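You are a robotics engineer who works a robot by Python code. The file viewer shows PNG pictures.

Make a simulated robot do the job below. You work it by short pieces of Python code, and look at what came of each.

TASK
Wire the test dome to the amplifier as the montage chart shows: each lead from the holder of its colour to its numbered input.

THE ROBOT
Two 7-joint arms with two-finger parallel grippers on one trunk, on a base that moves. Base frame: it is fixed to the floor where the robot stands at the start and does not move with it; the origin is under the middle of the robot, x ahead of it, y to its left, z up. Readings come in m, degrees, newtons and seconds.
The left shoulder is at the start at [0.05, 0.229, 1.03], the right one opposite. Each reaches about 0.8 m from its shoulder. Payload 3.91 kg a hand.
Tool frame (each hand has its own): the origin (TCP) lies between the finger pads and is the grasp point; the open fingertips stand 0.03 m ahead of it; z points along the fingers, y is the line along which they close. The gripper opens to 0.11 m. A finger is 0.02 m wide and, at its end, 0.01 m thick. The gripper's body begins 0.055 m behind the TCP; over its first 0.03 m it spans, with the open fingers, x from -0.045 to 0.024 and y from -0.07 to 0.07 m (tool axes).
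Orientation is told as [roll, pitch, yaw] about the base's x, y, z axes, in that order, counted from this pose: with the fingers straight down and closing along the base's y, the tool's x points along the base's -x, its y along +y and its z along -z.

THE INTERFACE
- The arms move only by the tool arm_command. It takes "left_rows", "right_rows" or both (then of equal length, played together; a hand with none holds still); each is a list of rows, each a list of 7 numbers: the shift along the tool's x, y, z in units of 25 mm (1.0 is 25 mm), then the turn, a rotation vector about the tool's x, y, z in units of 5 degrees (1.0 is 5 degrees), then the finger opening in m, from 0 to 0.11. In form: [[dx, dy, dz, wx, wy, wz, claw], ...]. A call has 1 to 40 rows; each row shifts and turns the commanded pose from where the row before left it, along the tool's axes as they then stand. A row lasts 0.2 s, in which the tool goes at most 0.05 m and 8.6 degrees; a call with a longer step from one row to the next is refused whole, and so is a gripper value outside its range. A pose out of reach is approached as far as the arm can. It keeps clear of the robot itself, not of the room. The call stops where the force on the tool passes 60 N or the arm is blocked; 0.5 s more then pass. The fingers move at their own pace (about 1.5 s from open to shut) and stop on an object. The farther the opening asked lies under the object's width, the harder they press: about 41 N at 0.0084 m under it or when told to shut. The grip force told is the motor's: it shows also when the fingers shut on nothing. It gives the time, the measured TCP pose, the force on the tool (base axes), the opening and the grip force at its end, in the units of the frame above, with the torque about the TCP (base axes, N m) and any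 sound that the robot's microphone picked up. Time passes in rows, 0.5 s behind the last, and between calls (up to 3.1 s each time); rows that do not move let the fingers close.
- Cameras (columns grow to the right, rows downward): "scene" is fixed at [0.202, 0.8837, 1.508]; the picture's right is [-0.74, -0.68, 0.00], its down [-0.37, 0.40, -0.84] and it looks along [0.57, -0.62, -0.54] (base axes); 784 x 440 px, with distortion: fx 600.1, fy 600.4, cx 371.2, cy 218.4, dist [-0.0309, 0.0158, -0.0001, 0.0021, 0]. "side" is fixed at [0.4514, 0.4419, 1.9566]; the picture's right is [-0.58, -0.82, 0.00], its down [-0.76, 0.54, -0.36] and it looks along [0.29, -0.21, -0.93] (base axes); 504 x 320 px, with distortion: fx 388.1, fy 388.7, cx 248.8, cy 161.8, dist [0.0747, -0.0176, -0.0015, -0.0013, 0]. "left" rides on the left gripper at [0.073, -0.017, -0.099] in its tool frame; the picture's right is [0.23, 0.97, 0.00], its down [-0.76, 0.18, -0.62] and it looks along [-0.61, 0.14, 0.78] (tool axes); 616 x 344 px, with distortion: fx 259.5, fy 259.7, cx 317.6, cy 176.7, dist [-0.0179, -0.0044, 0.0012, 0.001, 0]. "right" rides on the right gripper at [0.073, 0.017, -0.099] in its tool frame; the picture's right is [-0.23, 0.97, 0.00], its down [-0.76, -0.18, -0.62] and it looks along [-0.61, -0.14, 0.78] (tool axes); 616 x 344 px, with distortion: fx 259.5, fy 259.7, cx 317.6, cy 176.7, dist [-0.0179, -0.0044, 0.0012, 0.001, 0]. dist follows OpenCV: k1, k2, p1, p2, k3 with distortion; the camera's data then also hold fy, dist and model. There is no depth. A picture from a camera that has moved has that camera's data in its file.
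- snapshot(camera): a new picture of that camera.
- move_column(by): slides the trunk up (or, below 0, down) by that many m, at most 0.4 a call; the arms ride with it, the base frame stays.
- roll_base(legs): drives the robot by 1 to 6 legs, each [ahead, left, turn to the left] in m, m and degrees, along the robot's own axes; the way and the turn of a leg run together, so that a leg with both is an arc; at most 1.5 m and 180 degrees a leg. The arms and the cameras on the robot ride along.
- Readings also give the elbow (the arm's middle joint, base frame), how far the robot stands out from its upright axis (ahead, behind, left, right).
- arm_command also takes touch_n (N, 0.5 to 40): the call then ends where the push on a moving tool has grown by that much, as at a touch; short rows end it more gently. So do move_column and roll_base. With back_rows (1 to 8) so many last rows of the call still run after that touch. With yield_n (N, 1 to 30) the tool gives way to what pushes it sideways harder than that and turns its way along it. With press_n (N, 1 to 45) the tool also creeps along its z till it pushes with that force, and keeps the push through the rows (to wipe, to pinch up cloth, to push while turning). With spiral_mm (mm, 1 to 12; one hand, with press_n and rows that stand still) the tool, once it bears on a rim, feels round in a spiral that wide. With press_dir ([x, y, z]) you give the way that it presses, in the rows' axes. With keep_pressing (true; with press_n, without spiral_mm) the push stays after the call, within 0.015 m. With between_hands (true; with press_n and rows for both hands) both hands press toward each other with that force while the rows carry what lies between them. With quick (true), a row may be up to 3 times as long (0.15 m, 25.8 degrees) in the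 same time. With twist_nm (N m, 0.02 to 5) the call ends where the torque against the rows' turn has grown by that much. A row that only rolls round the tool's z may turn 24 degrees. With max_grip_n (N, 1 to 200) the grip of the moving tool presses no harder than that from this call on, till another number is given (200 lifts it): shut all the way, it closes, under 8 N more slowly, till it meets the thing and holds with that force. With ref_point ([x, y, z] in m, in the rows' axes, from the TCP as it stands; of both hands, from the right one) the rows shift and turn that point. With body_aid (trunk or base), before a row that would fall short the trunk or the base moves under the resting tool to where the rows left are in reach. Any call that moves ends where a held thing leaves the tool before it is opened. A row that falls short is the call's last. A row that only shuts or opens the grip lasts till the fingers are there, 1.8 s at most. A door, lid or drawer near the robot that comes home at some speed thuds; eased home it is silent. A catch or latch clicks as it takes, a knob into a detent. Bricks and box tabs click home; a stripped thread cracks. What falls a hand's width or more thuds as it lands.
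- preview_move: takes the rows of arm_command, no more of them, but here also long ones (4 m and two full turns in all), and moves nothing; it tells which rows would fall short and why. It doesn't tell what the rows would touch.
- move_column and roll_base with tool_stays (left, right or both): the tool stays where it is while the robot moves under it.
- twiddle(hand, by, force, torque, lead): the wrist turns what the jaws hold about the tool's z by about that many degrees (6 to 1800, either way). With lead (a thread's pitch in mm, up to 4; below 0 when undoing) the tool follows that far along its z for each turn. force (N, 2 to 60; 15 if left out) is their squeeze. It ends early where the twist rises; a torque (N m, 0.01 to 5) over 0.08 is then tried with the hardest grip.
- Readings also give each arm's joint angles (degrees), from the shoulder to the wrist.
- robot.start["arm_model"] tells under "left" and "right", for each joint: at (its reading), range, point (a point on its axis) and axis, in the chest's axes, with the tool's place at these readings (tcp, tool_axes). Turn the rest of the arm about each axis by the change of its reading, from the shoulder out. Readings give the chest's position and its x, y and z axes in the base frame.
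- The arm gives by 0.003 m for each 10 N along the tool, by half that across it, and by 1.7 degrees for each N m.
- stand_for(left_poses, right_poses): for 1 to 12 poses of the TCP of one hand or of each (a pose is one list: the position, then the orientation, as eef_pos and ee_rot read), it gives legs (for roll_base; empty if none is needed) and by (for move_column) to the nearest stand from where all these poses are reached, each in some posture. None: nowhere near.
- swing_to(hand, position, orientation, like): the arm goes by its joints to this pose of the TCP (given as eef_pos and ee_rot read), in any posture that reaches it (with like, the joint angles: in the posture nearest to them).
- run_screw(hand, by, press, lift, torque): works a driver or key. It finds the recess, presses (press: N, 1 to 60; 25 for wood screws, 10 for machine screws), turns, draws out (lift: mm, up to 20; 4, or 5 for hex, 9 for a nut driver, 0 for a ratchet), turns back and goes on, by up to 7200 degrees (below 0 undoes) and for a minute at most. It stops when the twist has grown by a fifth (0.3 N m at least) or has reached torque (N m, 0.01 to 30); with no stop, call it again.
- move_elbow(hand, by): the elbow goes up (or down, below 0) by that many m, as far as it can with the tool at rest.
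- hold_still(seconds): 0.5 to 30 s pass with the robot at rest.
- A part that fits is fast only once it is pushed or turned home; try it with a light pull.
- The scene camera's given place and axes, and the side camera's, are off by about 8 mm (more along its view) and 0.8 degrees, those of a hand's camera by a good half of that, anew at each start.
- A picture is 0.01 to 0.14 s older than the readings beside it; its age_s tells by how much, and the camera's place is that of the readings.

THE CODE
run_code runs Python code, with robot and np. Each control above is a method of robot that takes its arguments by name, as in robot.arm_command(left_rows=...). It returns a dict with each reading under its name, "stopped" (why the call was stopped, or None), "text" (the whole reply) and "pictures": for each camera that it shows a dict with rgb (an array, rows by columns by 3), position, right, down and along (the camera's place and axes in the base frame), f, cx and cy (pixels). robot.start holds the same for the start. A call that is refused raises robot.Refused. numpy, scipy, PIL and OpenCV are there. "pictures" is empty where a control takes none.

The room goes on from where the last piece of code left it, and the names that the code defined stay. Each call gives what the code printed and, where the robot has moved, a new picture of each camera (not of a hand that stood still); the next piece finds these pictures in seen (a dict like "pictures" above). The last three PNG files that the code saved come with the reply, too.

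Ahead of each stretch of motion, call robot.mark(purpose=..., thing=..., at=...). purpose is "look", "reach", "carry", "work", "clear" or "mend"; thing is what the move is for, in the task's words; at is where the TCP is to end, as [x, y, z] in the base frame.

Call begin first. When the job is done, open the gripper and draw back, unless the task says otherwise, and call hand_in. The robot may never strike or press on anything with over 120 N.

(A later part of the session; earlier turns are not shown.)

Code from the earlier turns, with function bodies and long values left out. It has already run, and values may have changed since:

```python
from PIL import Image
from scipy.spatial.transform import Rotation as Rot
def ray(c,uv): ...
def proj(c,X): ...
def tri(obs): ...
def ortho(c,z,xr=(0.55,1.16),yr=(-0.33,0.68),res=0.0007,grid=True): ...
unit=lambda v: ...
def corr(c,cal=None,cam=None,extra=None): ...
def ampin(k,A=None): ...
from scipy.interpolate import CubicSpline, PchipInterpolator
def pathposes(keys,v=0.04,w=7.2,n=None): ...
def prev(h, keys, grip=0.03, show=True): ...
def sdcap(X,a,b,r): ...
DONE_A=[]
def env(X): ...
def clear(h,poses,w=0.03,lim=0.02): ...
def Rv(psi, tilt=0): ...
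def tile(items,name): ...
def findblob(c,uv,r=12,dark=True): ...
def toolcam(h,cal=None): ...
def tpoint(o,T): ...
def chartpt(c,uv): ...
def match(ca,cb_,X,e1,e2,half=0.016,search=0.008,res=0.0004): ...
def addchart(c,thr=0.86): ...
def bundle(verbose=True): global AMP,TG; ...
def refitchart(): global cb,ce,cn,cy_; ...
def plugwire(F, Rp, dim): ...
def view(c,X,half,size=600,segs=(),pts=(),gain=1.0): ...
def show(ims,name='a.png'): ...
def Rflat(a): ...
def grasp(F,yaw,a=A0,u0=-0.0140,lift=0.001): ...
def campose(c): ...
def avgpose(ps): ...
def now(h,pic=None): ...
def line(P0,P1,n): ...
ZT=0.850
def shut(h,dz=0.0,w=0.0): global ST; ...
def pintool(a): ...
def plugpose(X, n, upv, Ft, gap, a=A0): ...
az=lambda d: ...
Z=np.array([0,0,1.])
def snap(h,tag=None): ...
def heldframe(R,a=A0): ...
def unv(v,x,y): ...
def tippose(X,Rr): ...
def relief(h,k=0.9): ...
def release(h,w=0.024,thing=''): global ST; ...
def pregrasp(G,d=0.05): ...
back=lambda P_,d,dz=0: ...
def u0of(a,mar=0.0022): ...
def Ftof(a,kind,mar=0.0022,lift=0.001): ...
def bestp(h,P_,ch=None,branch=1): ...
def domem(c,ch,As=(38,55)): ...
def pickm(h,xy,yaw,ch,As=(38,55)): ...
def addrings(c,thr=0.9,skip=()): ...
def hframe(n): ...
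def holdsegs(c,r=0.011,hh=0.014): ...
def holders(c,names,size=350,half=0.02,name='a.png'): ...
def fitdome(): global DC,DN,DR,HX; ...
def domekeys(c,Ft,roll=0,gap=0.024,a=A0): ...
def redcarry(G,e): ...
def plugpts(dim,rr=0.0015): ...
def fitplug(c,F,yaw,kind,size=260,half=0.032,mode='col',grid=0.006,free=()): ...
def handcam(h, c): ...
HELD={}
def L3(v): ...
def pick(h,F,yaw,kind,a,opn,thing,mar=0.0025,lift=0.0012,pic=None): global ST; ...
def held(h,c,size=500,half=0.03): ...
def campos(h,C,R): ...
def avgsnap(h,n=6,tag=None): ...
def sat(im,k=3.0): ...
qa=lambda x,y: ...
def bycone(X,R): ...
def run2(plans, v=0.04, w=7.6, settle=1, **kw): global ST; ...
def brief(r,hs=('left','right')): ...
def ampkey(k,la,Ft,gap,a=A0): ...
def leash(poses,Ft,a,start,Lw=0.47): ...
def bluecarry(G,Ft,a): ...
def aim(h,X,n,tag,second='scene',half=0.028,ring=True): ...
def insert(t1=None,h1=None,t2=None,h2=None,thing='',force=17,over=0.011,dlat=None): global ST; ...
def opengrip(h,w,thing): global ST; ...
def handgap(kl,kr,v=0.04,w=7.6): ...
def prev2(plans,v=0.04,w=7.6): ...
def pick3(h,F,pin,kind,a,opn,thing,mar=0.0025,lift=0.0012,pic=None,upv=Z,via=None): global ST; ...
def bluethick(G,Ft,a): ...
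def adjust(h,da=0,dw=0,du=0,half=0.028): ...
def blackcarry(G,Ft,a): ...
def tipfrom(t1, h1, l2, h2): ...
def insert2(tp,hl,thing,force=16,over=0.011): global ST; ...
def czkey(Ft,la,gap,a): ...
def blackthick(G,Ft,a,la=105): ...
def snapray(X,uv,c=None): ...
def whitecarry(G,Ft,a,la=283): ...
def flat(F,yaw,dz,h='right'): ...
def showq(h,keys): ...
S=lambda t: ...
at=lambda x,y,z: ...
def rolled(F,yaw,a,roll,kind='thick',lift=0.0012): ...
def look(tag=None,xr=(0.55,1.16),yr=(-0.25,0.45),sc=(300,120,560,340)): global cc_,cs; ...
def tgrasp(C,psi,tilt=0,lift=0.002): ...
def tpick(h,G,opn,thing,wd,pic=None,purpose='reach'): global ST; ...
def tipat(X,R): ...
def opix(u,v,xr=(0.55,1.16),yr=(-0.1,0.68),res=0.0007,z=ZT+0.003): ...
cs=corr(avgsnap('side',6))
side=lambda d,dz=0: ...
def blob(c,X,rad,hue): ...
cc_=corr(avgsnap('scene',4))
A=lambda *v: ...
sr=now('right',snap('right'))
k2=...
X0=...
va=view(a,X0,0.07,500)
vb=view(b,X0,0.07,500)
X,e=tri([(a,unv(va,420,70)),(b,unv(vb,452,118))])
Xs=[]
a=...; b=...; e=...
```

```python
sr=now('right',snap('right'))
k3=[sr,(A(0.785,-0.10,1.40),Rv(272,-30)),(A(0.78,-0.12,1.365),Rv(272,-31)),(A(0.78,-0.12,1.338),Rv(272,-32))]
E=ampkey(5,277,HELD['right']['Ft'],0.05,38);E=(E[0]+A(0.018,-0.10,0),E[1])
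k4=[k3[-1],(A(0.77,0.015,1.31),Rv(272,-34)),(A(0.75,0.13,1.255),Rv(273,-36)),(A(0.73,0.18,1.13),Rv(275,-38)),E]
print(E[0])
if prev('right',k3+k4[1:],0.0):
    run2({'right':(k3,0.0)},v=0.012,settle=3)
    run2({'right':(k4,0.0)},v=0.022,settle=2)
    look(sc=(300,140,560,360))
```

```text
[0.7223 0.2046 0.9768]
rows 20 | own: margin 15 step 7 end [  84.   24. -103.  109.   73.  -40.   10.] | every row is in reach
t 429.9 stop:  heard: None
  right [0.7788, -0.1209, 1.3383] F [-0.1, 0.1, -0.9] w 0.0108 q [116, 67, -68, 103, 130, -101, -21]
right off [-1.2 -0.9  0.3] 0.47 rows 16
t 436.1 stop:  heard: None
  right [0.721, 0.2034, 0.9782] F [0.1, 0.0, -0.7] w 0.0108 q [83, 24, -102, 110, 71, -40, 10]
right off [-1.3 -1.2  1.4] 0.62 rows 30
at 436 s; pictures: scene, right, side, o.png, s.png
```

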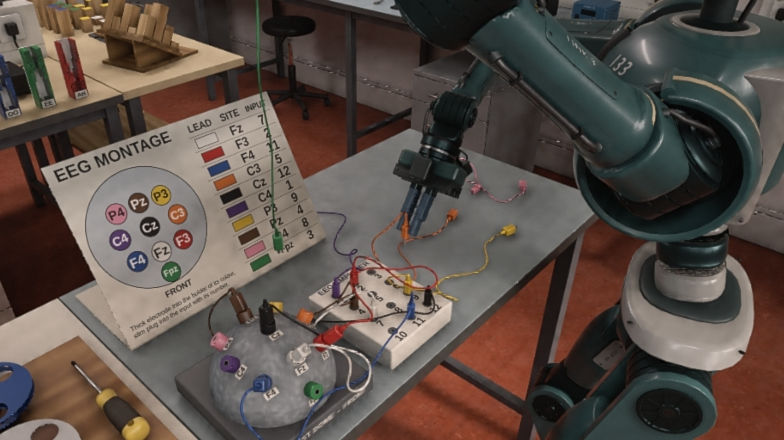

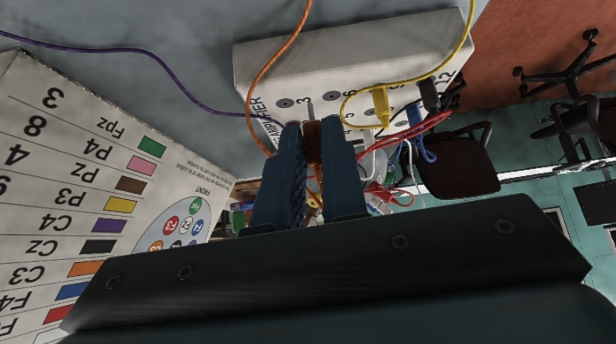

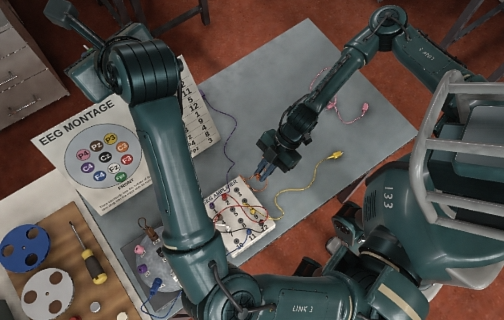

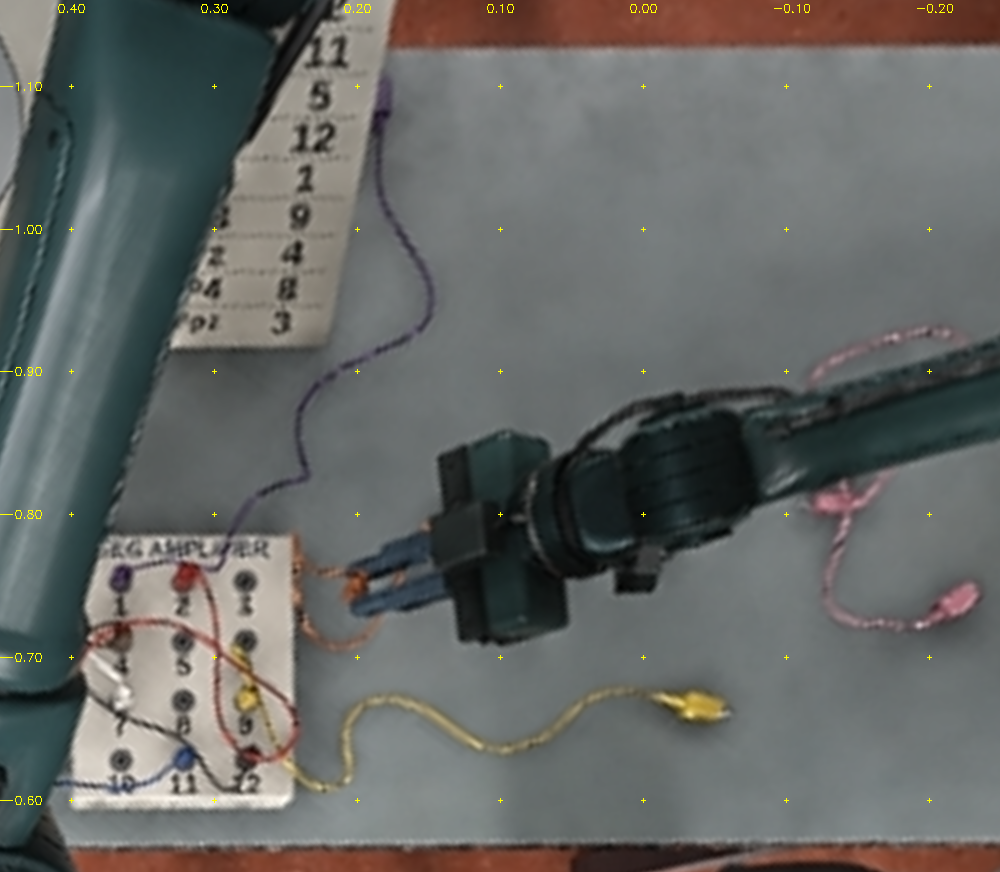

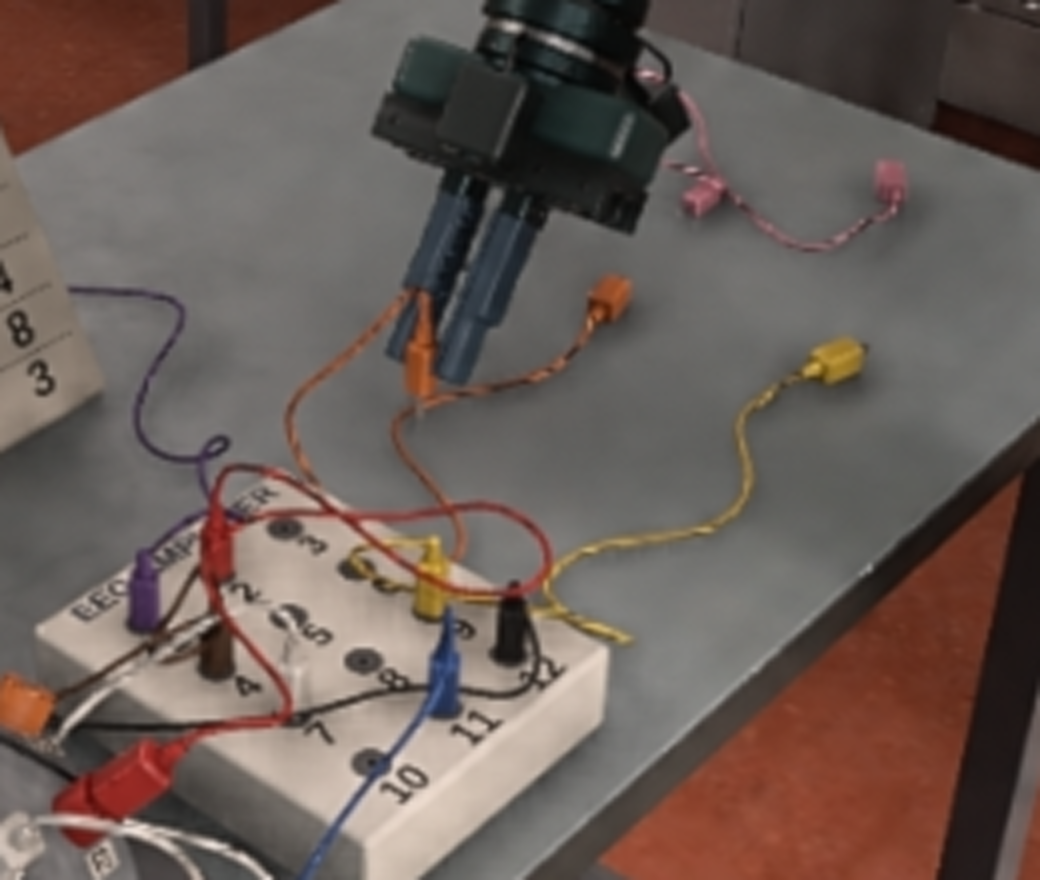

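```python
c=avgsnap('right',4);seen['right']=c;ch=handcam('right',c)
def cmask(c,kind):
    im=c['rgb'].astype(np.float32);r,g,b=im[...,0],im[...,1],im[...,2];s=r+g+b+1
    if kind=='red': m=((r-1.5*g)/s)
    if kind=='yellow': m=((np.minimum(r,g*1.15)-1.5*b)/s)
    return m
xs=np.arange(0.60,0.80,0.0015);ys=np.arange(0.22,0.42,0.0015);zs=np.arange(0.897,1.01,0.0015)
W=np.stack(np.meshgrid(xs,ys,zs,indexing='ij'),-1).reshape(-1,3)
def samp(c,m,W):
    uv=proj(c,W).astype(np.float32);from scipy.ndimage import map_coordinates
    return map_coordinates(m,[uv[:,1],uv[:,0]],order=1,cval=-1)
m1=samp(cc_,cmask(cc_,'red'),W);m2=samp(cs,cmask(cs,'red'),W)
sel=(m1>0.02)&(m2>-0.03);print(sel.sum())
import matplotlib;matplotlib.use('Agg');import matplotlib.pyplot as plt
```

```text
8956
Traceback (most recent call last):
  File "code191", line 15, in <module>
    import matplotlib;matplotlib.use('Agg');import matplotlib.pyplot as plt
    ^^^^^^^^^^^^^^^^^
ModuleNotFoundError: No module named 'matplotlib'
at 436 s; pictures: none, as the robot has not moved
```

```python
Xc=A(0.69,0.31,0.93)
pts=[ampin(k) for k in (3,5,8,6)]
V1=view(cc_,Xc,0.085,640,pts=pts,gain=1.2);V2=view(cs,Xc,0.085,640,pts=pts,gain=1.2);V3=view(ch,Xc,0.085,640,pts=pts,gain=1.5)
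show([V1,V2,V3])
```

```text
at 436 s; pictures: a.png
```

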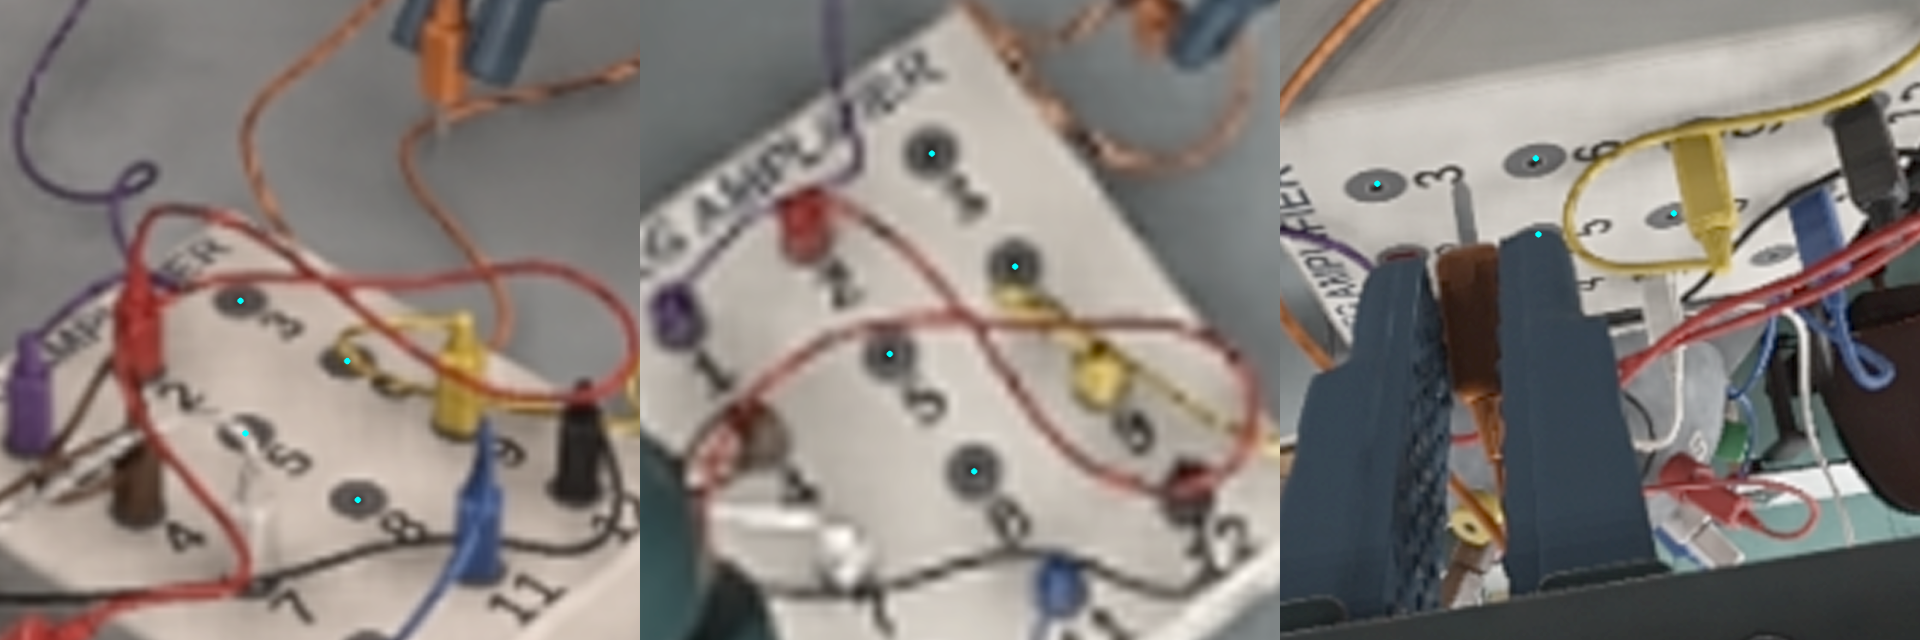

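```python
def curve3(c1,v1,p1,c2,v2,p2,n=14):
    # dynamic matching of two traced curves (view pixels) -> 3-D points
    def rs(p,m):
        p=np.array(p,float);s=np.r_[0,np.cumsum(np.linalg.norm(np.diff(p,axis=0),axis=1))];u=np.linspace(0,s[-1],m);return PchipInterpolator(s,p)(u)
    P1=rs(p1,120);P2=rs(p2,120);R1=[ray(c1,unv(v1,*p)) for p in P1];R2=[ray(c2,unv(v2,*p)) for p in P2]
    o1=R1[0][0];o2=R2[0][0];D1=np.array([r[1] for r in R1]);D2=np.array([r[1] for r in R2])
    N=np.cross(D1[:,None],D2[None]);C=np.abs(N@(o2-o1))/np.linalg.norm(N,axis=2);C=C+0.0002
    Acc=np.full(C.shape,1e9);Acc[0,0]=C[0,0]
    for i in range(120):
        for j in range(120):
            if i or j: Acc[i,j]=C[i,j]+min(Acc[i-1,j] if i else 1e9,Acc[i,j-1] if j else 1e9,Acc[i-1,j-1] if i and j else 1e9)
    i=j=119;path=[(i,j)]
    while i or j:
        i,j=min([(a,b) for a,b in((i-1,j),(i,j-1),(i-1,j-1)) if a>=0 and b>=0],key=lambda t:Acc[t]);path.append((i,j))
    path=path[::-1];out=[]
    for k in np.linspace(0,len(path)-1,n).astype(int):
        i,j=path[k];X,e=tri([(c1,unv(v1,*P1[i])),(c2,unv(v2,*P2[j]))]);out.append(np.r_[X,e[0]*2])
    return np.array(out)
r1=[(140,270),(150,225),(185,208),(240,222),(320,275),(400,340),(470,385),(550,398),(615,385),(636,345),(610,295),(540,265),(470,272),(400,281),(320,278),(230,278),(160,300),(128,350),(128,400),(160,455),(225,525),(248,575)]
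r2=[(805,205),(840,207),(900,245),(975,325),(1030,410),(1090,470),(1160,492),(1220,475),(1252,420),(1240,360),(1180,328),(1080,323),(975,322),(880,320),(800,350),(745,405),(712,455),(700,500)]
r2=[(x-640,y) for x,y in r2]
RED=curve3(cc_,V1,r1,cs,V2,r2,26);print(RED.round(3))
```

```text
[[0.741 0.326 0.929 0.001]
 [0.733 0.326 0.951 0.001]
 [0.719 0.317 0.953 0.001]
 [0.704 0.312 0.95  0.001]
 [0.689 0.31  0.944 0.   ]
 [0.675 0.31  0.941 0.001]
 [0.658 0.31  0.938 0.001]
 [0.644 0.308 0.933 0.001]
 [0.629 0.301 0.933 0.   ]
 [0.62  0.29  0.931 0.001]
 [0.617 0.273 0.93  0.001]
 [0.622 0.264 0.938 0.   ]
 [0.637 0.257 0.939 0.   ]
 [0.651 0.265 0.943 0.002]
 [0.661 0.278 0.943 0.001]
 [0.67  0.289 0.943 0.   ]
 [0.679 0.303 0.945 0.001]
 [0.687 0.315 0.949 0.002]
 [0.697 0.329 0.951 0.001]
 [0.7   0.342 0.957 0.001]
 [0.7   0.36  0.961 0.   ]
 [0.699 0.371 0.956 0.002]
 [0.705 0.368 0.928 0.   ]
 [0.705 0.364 0.908 0.011]
 [0.694 0.369 0.903 0.031]
 [0.679 0.38  0.899 0.042]]
at 436 s; pictures: none, as the robot has not moved
```

```python
sr=now('right',seen['right']);Ft=HELD['right']['Ft']
E=ampkey(5,279,Ft,0.021,38)
k=[sr,(E[0]+A(0.02,-0.065,0.004),E[1]),(E[0]+A(0.015,-0.025,0),E[1]),E]
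print(clear('right',pathposes(k),0.0103,0.02))
if prev('right',k,0.0):
    robot.mark(purpose='carry',thing='slim plug of the orange lead to input 5',at=L3(E[0]))
    run2({'right':(k,0.0)},v=0.012,settle=2)
    seen['right']=avgsnap('right',3);aim('right',ampin(5),Z,'o5',second='scene')
```

```text
tip-aplug 11@3
rows 5 | own: margin 27 step 6 end [  79.    5. -102.   89.   75.  -39.    6.] | every row is in reach
t 439.0 stop:  heard: None
  right [0.705, 0.305, 0.9472] F [0.3, -0.6, 0.0] w 0.0108 q [79, 5, -101, 89, 75, -39, 6]
right off [-0.   0.3 -0.6] 0.22 rows 14
ring 0.88 [0.6 0.4]
tip-hole [-0.4 -0.   6.4] along 6.4 tilt 0.2
at 439 s; pictures: scene, right, side, a.png
```

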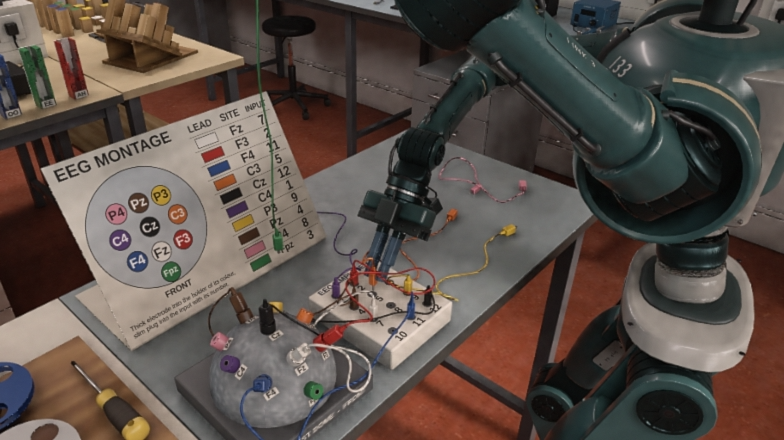

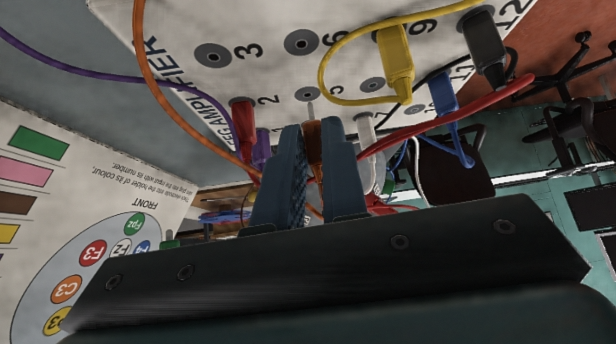

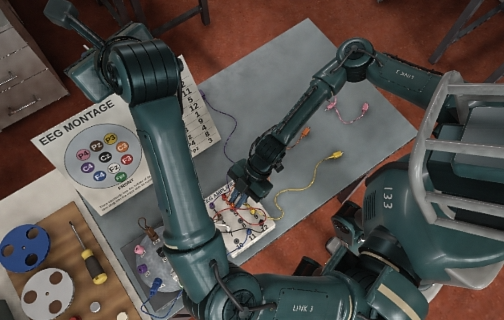

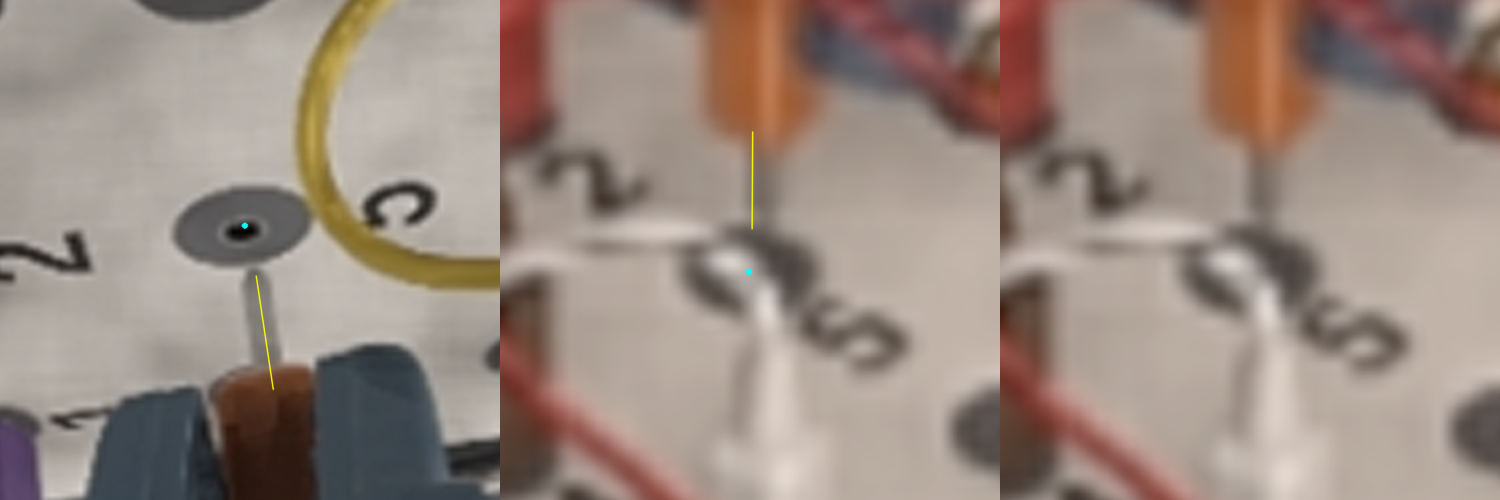

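```python
tp,hl=tipfrom((256,272),(243,227),(264,160,263,215),(250,272))
print(insert2(tp,hl,'slim plug of the orange lead into input 5'))
```

```text
tip vs model u,v,w [-0.3  0.3  1.2] own shift [-0.2 -0.1 -0.2]
shift [0.7 1.3 0. ] gap 6.6
t 442.9 stop: stopped in row 17 (right hand): the force on the tool changed by as much as was asked; the heard: snap
  right [0.7046, 0.3054, 0.927] F [-1.7, -0.4, 4.1] w 0.0108 q [76, 4, -103, 87, 74, -37, 4]
depth 13.2 side [-1.   0.4  0. ]
snap
at 443 s; pictures: scene, right, side, a.png
```

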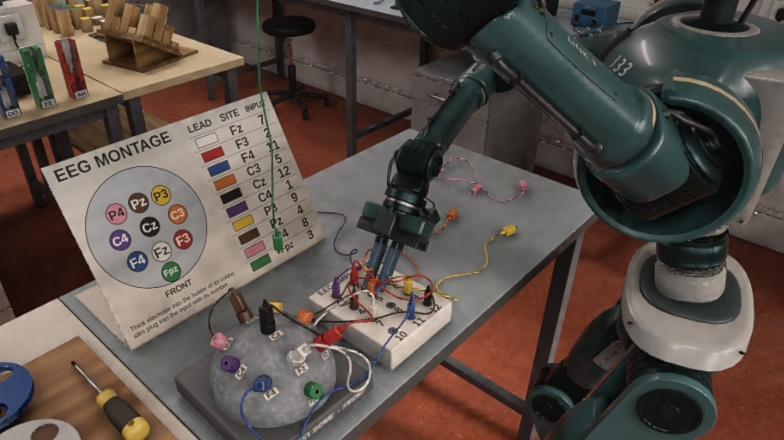

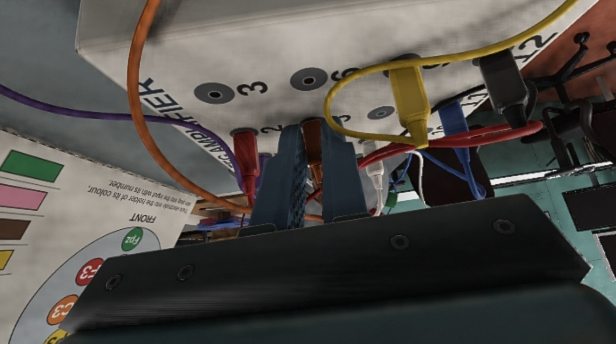

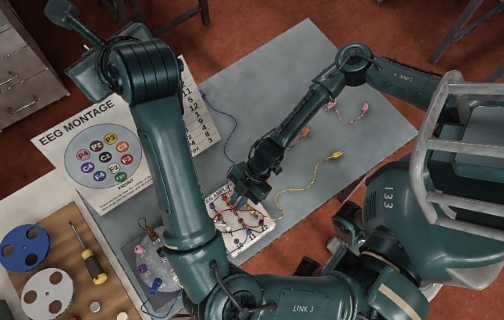

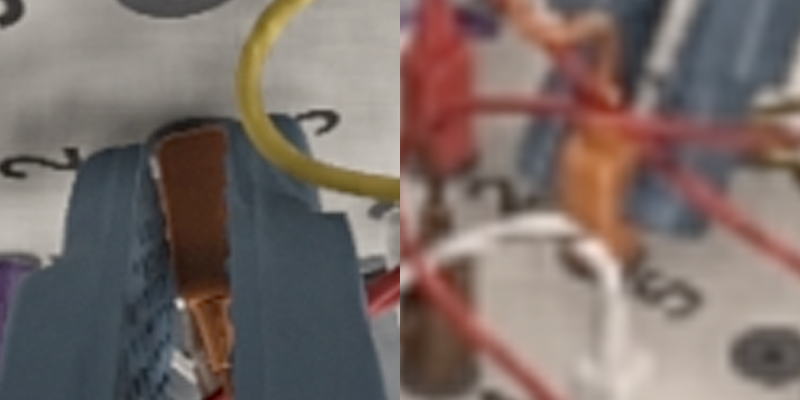

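```python
DONE_A.append(5)
cs=corr(avgsnap('side',8));cc_=corr(avgsnap('scene',8))
Xp=A(0.807,-0.135,0.856)
show([view(cs,Xp,0.06,600,gain=1.1),view(cc_,Xp,0.06,600,gain=1.1)])
Image.fromarray(ortho(cs,ZT+0.005,xr=(0.68,0.98),yr=(-0.28,0.05),res=0.0004,grid=0.05)).save('o.png')
Image.fromarray(ortho(cc_,ZT+0.005,xr=(0.68,0.98),yr=(-0.28,0.05),res=0.0004,grid=0.05)).save('s.png')
```

```text
at 443 s; pictures: a.png, o.png, s.png
```

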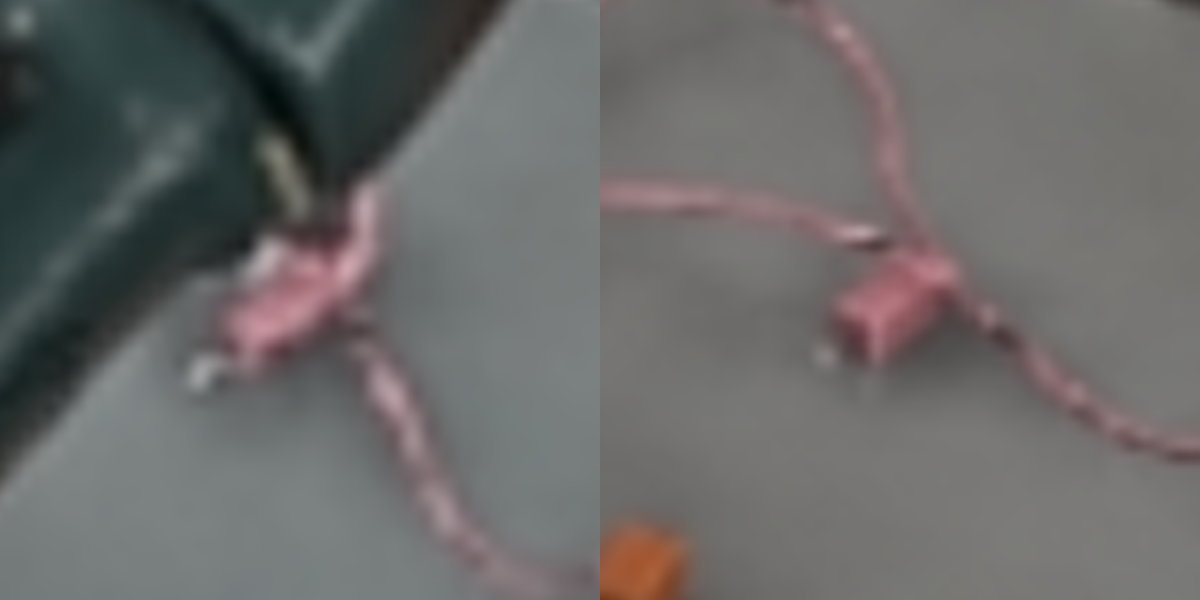

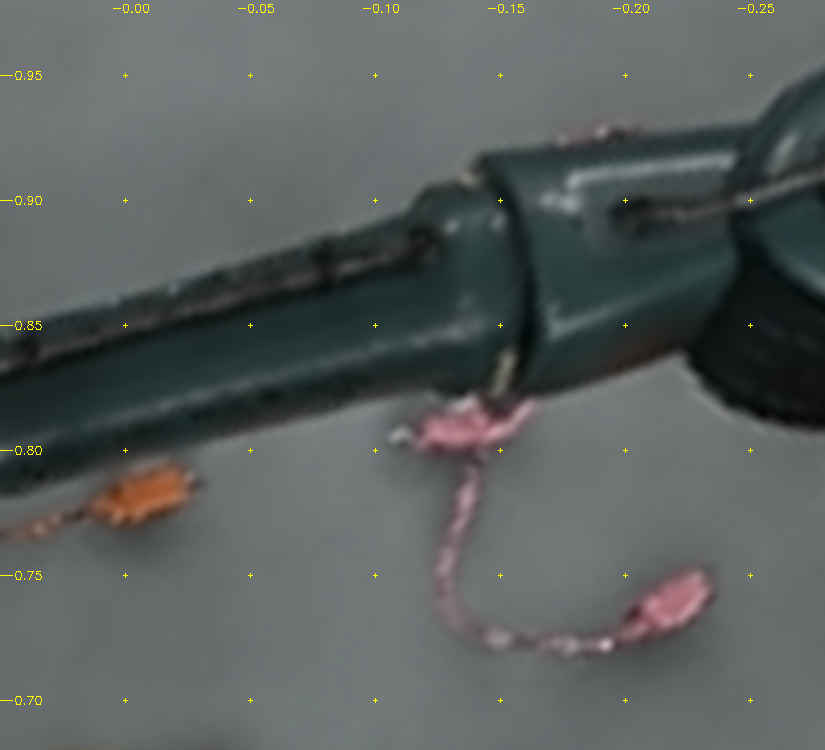

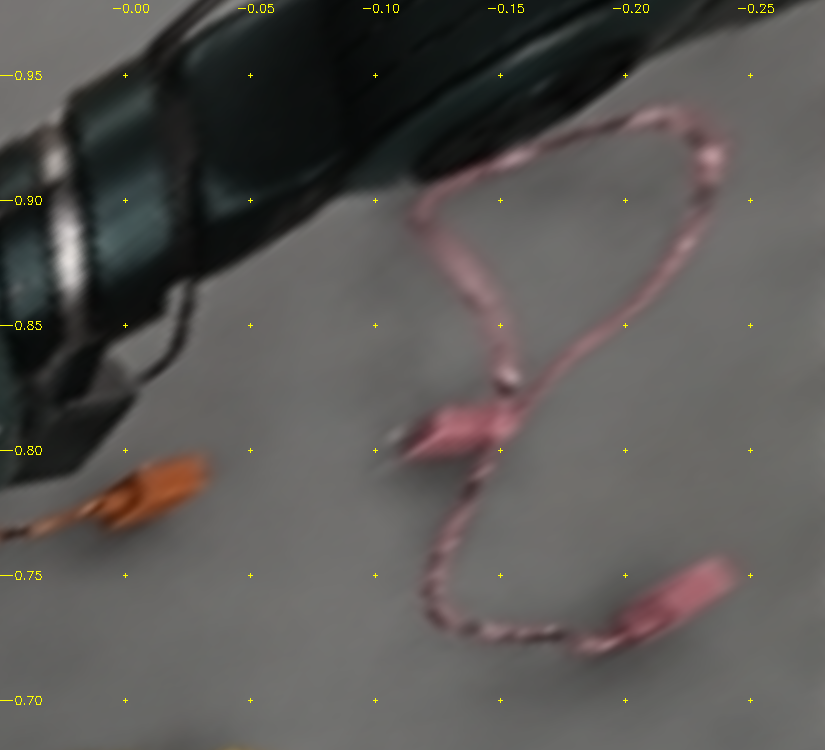

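```python
sr=now('right',snap('right'))
Fk=A(0.807,-0.118);yk=93
G=grasp(Fk,yk,38,u0of(38,0.0025),0.0012);PG=pregrasp(G,0.06)
print(robot.start['arm_model']['right'].keys() if isinstance(robot.start['arm_model']['right'],dict) else '')
try: print([j['range'] for j in robot.start['arm_model']['right']['joints']])
except Exception as e: print(e)
def rollz(R,d): return R@Rot.from_rotvec([0,0,np.radians(d)]).as_matrix()
b=back(sr,0.045,0.02)
for sgn in (1,-1):
    k=[sr,b,(A(0.73,0.19,1.03),Rv(279-sgn*40,-25)),(A(0.77,0.05,1.03),Rv(279-sgn*90,0)),(A(0.80,-0.10,0.99),Rv(279-sgn*140,25)),PG,G]
    print(sgn);showq('right',k);prev('right',k,0.019)
```

```text
dict_keys(['at', 'range', 'point', 'axis', 'slides', 'tcp', 'tool_axes'])
'joints'
1
[0.705 0.306 0.927] 29 [ 65.   6. -90.  87.  67. -48.  -1.]
[0.709 0.279 0.983] 34 [ 73.  11. -89.  97.  72. -51.   3.]
[0.73 0.19 1.03] 30 [ 107.   13. -112.  114.   75.  -54.   65.]
[0.77 0.05 1.03] 31 [ 110.   29. -115.  113.  101.  -70.   85.]
[ 0.8  -0.1   0.99] 36 [ 85.  65. -97. 108. 110. -77.  95.]
[ 0.81  -0.171  0.937] 41 [ -9.  73. -11. 103. 123. -58.  96.]
[ 0.809 -0.15   0.877] 46 [ -2.  63. -19.  98. 114. -58.  95.]
rows 34 | own: margin 24 step 14 end [ 35.  77. -70.  98. 139. -43.  81.] | every row is in reach
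-1
[0.705 0.306 0.927] 29 [ 65.   6. -90.  87.  67. -48.  -1.]
[0.709 0.279 0.983] 34 [ 73.  11. -89.  97.  72. -51.   3.]
[0.73 0.19 1.03] 40 [ 84.  17. -87.  94. 102. -74. -49.]
[0.77 0.05 1.03] 31 [ 110.   29. -115.  113.  101.  -70.  -95.]
[ 0.8  -0.1   0.99] 8 [ 109.   75. -126.  131.   75.  -49. -164.]
[ 0.81  -0.171  0.937] 41 [ -9.  73. -11. 103. 123. -58.  96.]
[ 0.809 -0.15   0.877] 46 [ -2.  63. -19.  98. 114. -58.  95.]
rows 33 | own: margin 4 step 50 end [ -6.  37.   9.  98. -91.  85. -79.] | right hand would fall short: row 25, 26, 27, 28, 29, 30, 31 (row 25: joint 7 at its end (1 is at the shoulder); short by 0.004 m and 2.0 degrees; another posture of the arm reaches the last pose; with body_aid the robot looks for a place from which the rows are in reach)
at 443 s; pictures: scene, side
```

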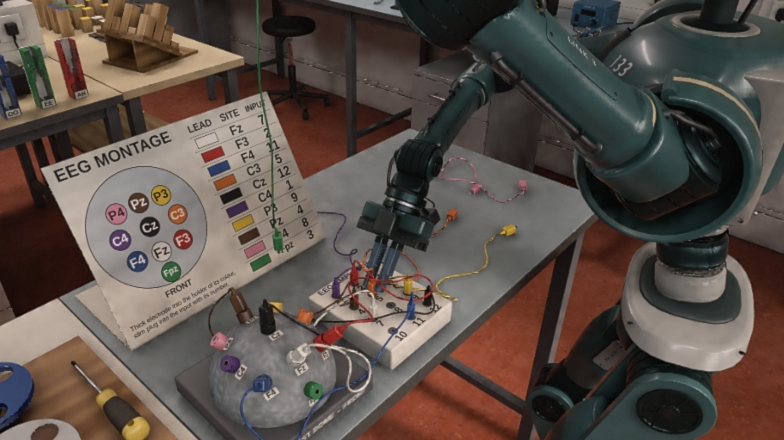

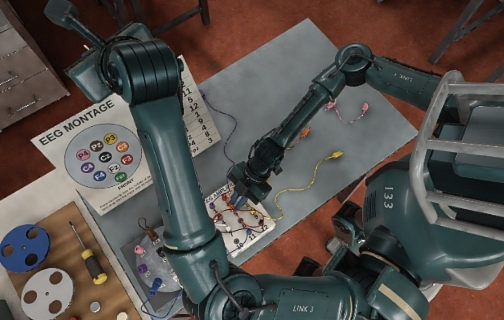

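```python
opengrip('right',0.019,'slim plug of the orange lead')
sr=now('right',snap('right'));b=back(sr,0.05,0.015)
def rollpath(R0,R1,sg,ts):
    # turn from R0 to R1: a roll about the tool's z in the sense sg, with the small rest shared out
    z0,z1=R0[:,2],R1[:,2];ax=np.cross(z0,z1);an=np.arctan2(np.linalg.norm(ax),z0@z1);ax=unit(ax) if an>1e-6 else np.zeros(3)
    Ra=Rot.from_rotvec(ax*an).as_matrix()@R0;D=Ra.T@R1;th=np.degrees(np.arctan2(D[1,0],D[0,0]))
    if th*sg<0: th+=360*sg
    return [rollz(Rot.from_rotvec(ax*an*t).as_matrix()@R0,th*t) for t in ts]
Rs=rollpath(sr[1],PG[1],1,(0.15,0.45,0.8))
k=[sr,b,(A(0.725,0.20,1.02),Rs[0]),(A(0.765,0.05,1.03),Rs[1]),(A(0.80,-0.11,0.99),Rs[2]),PG]
showq('right',k);ok=prev('right',k+[G],0.019);print(clear('right',pathposes(k),0.019,0.03))
if ok:
    run2({'right':(k[:2],0.019)},v=0.02,settle=0)
    robot.mark(purpose='reach',thing='slim plug of the pink lead',at=L3(G[0]))
    run2({'right':(k[1:],0.019)},v=0.04,settle=2)
    c=avgsnap('right',3);seen['right']=c;ch=handcam('right',c)
    F,yw,v=fitplug(ch,Fk,yk,'slim');show([v,view(ch,A(0.807,-0.135,0.856),0.06,500,gain=1.2)])
    look(sc=(300,140,560,360))
```

```text
t 443.6 stop:  heard: None
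  right [0.7051, 0.3042, 0.9262] F [1.6, 0.2, -0.2] w 0.0186 q [76, 4, -103, 88, 73, -37, 5]
[0.706 0.304 0.927] 29 [ 65.   6. -90.  88.  66. -48.  -0.]
[0.711 0.274 0.981] 35 [ 73.  12. -89.  98.  71. -51.   4.]
[0.725 0.2   1.02 ] 32 [ 100.   24. -113.  112.   85.  -29.   36.]
[0.765 0.05  1.03 ] 20 [ 102.   56. -117.  124.  105.  -30.   55.]
[ 0.8  -0.11  0.99] 29 [  91.   83. -114.  115.  132.  -42.   69.]
[ 0.81  -0.171  0.937] 41 [ -9.  73. -10. 103. 123. -58.  96.]
rows 31 | own: margin 20 step 6 end [ 34.  77. -70.  98. 139. -43.  81.] | every row is in reach
tip-aplug 2@0 fing-aplug 16@0 tip-amp 20@0
t 445.1 stop:  heard: None
  right [0.7096, 0.2751, 0.9824] F [0.5, 0.0, -0.4] w 0.0186 q [82, 11, -99, 97, 76, -42, 7]
right off [-1.1  1.3  1.3] 0.09 rows 6
t 451.2 stop:  heard: None
  right [0.8112, -0.17, 0.9407] F [0.3, 0.7, 0.5] w 0.0186 q [61, 84, -92, 103, 143, -47, 83]
right off [1.4 1.  3.5] 0.64 rows 29
fit [ 0.8052 -0.1173  0.8551] yaw 94.1 moved [-1.8  0.7  0. ]
at 451 s; pictures: scene, right, side, a.png, o.png, s.png
```

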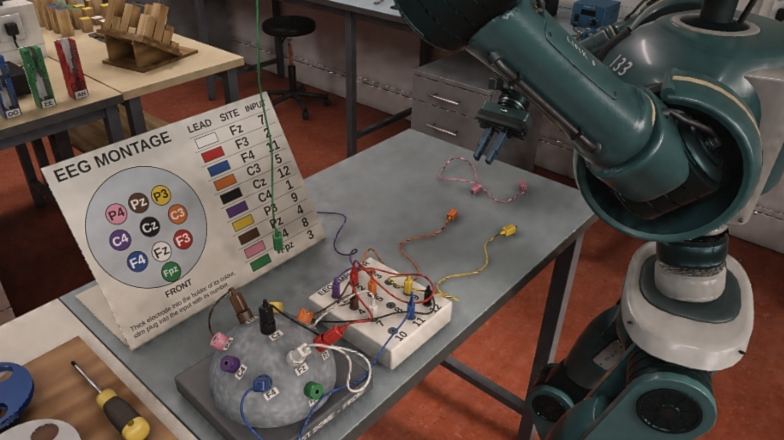

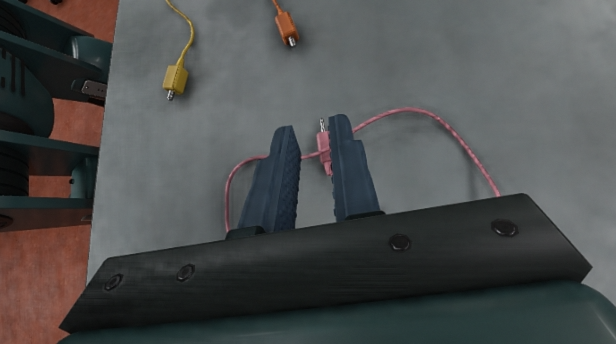

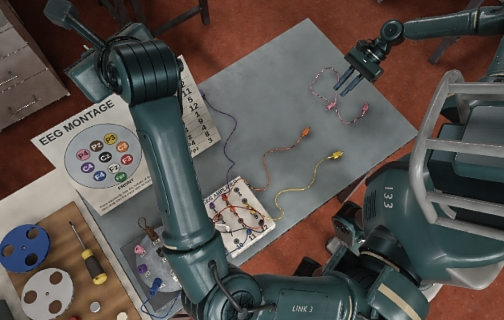

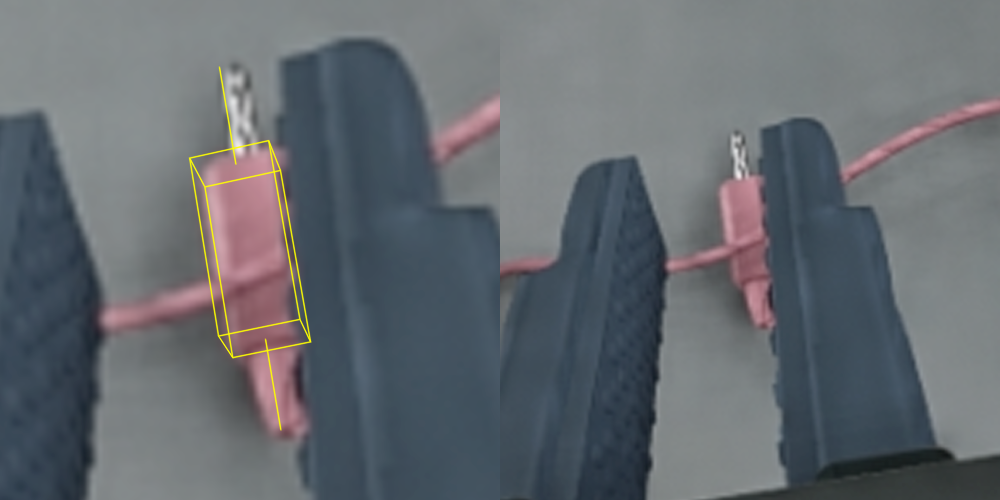

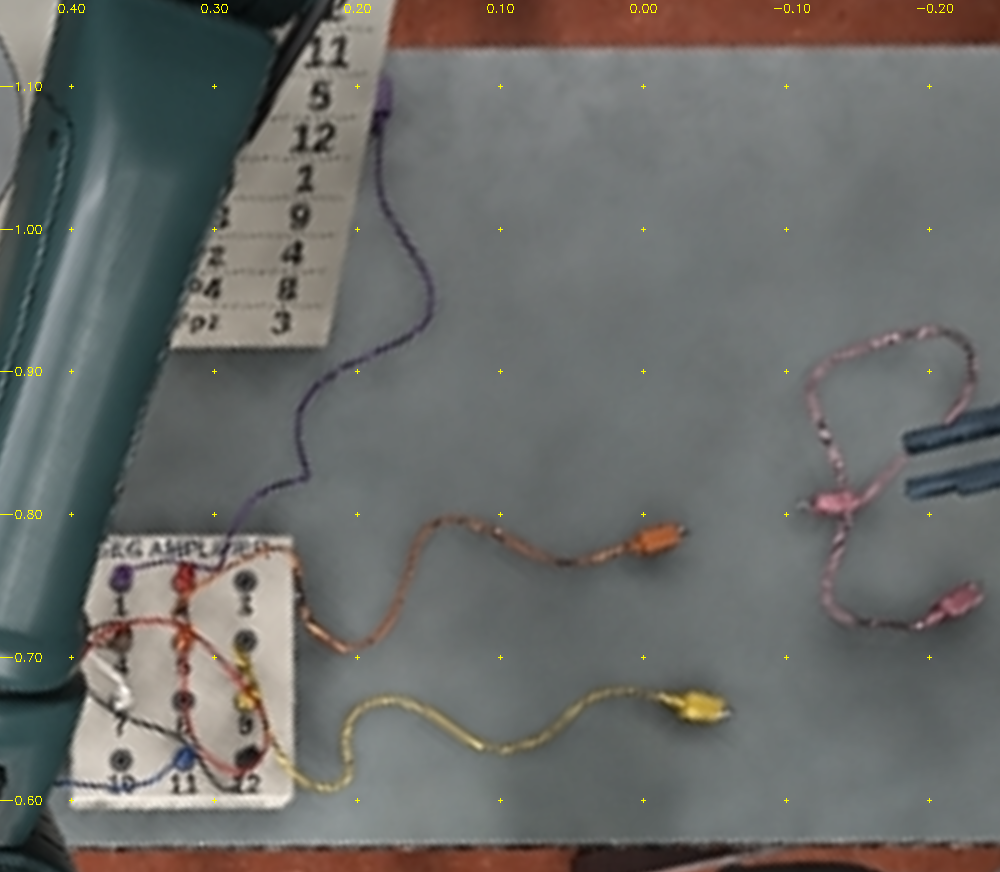

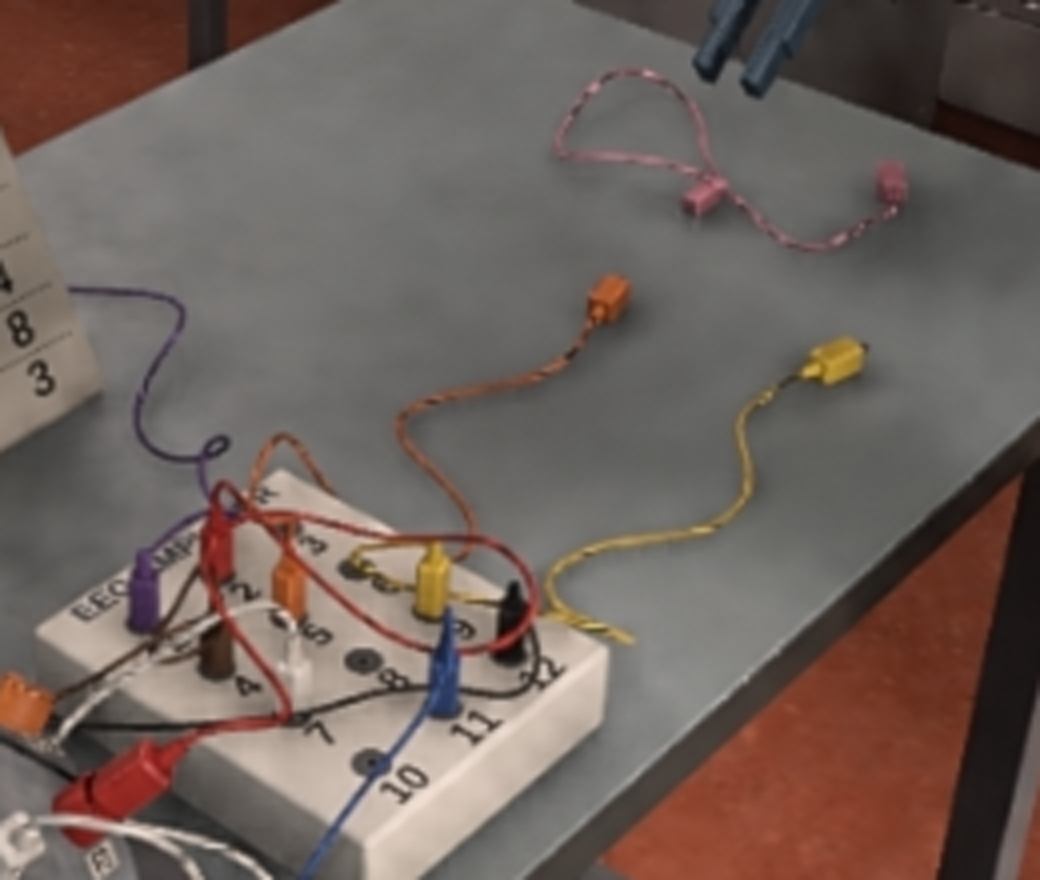

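```python
Fk=A(0.8063,-0.1172);yk=93.0
sr=now('right',seen['right']);d=az(yk)
P=lambda u,z,t:tipat(np.r_[Fk,0]+u*d+[0,0,z],Rv(yk,t))
k=[sr,P(-0.036,0.885,12),P(-0.036,0.8520,4),P(0.014,0.8520,4)]
G=grasp(Fk,yk,38,u0of(38,0.0025),0.0012);PG=pregrasp(G,0.04)
k_=[k[-1],P(0.006,0.875,10),PG]
showq('right',k+k_[1:]);prev('right',k+k_[1:]+[G],0.036);print(clear('right',pathposes(k,v=0.01),0.036,0.02))
# where the fingers land
segs=[]
for s in(1,-1):
    n_=np.cross(Z,d)*s;c0=np.r_[Fk,0.852]-0.036*d
    q=[c0+n_*a_+d*b_ for a_,b_ in((0.018,-0.01),(0.028,-0.01),(0.028,0.01),(0.018,0.01))];segs+=[(q[i],q[(i+1)%4]) for i in range(4)]
show([view(cs,A(0.807,-0.14,0.853),0.07,600,segs),view(cc_,A(0.807,-0.14,0.853),0.07,600,segs)])
```

```text
[ 0.811 -0.169  0.941] 41 [ -7.  73. -12. 103. 122. -59.  97.]
[ 0.809 -0.159  0.914] 28 [ 73.  75. -96. 116.  83. -62. 144.]
[ 0.808 -0.155  0.882] 29 [ 25.  61. -42. 113.  63. -85. 143.]
[ 0.806 -0.105  0.882] 22 [ 33.  54. -50. 113.  60. -88. 150.]
[ 0.806 -0.116  0.905] 26 [ 23.  55. -34. 115.  64. -89. 144.]
[ 0.809 -0.163  0.917] 42 [ -5.  72. -17. 102. 122. -56.  95.]
rows 18 | own: margin 16 step 13 end [ 34.  77. -70.  98. 139. -43.  81.] | every row is in reach
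tip-table 1@9
at 451 s; pictures: scene, side, a.png
```

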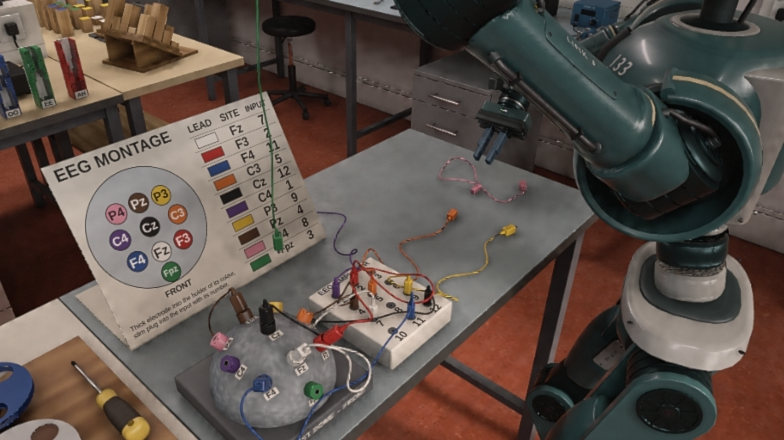

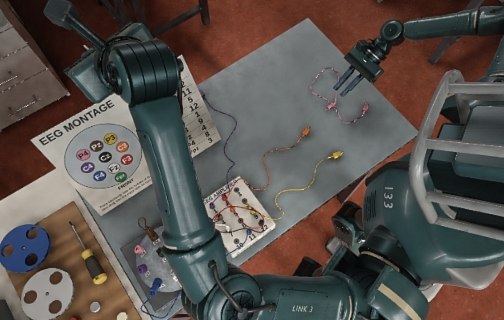

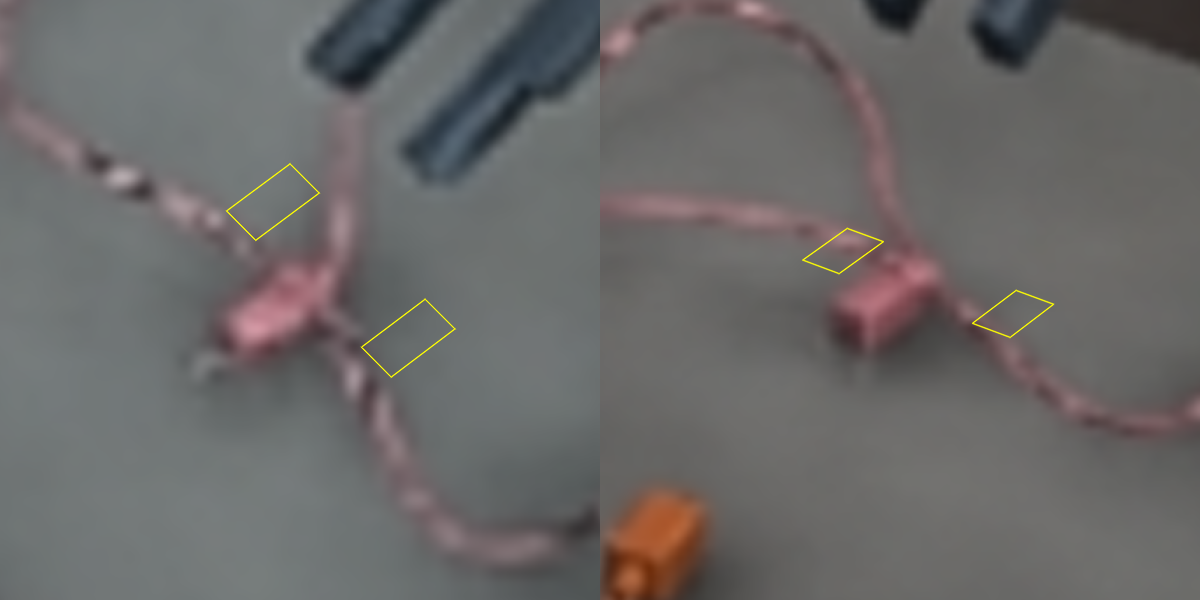

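```python
k=[sr,P(-0.036,0.885,12),P(-0.035,0.8525,4)]
robot.mark(purpose='work',thing='pink wire lying across its slim plug',at=L3(P(0.014,0.8525,4)[0]))
run2({'right':(k,((0,0.4,1),(0.019,0.042,0.042)))},v=0.014,w=6,settle=2)
c=snap('right');s=now('right',c);print(s[0]+s[1]@[0,0,0.03])
show([view(handcam('right',c),A(0.807,-0.135,0.855),0.05,500,gain=1.3),view(corr(snap('scene')),A(0.807,-0.14,0.86),0.06,500)])
```

```text
t 453.9 stop:  heard: None
  right [0.8085, -0.1552, 0.8816] F [-0.3, 0.8, 0.6] w 0.0421 q [74, 68, -103, 113, 75, -64, 152]
right off [ 0.3 -1.  -0.8] 0.5 rows 13
[ 0.8083 -0.1527  0.852 ]
at 454 s; pictures: scene, right, side, a.png
```

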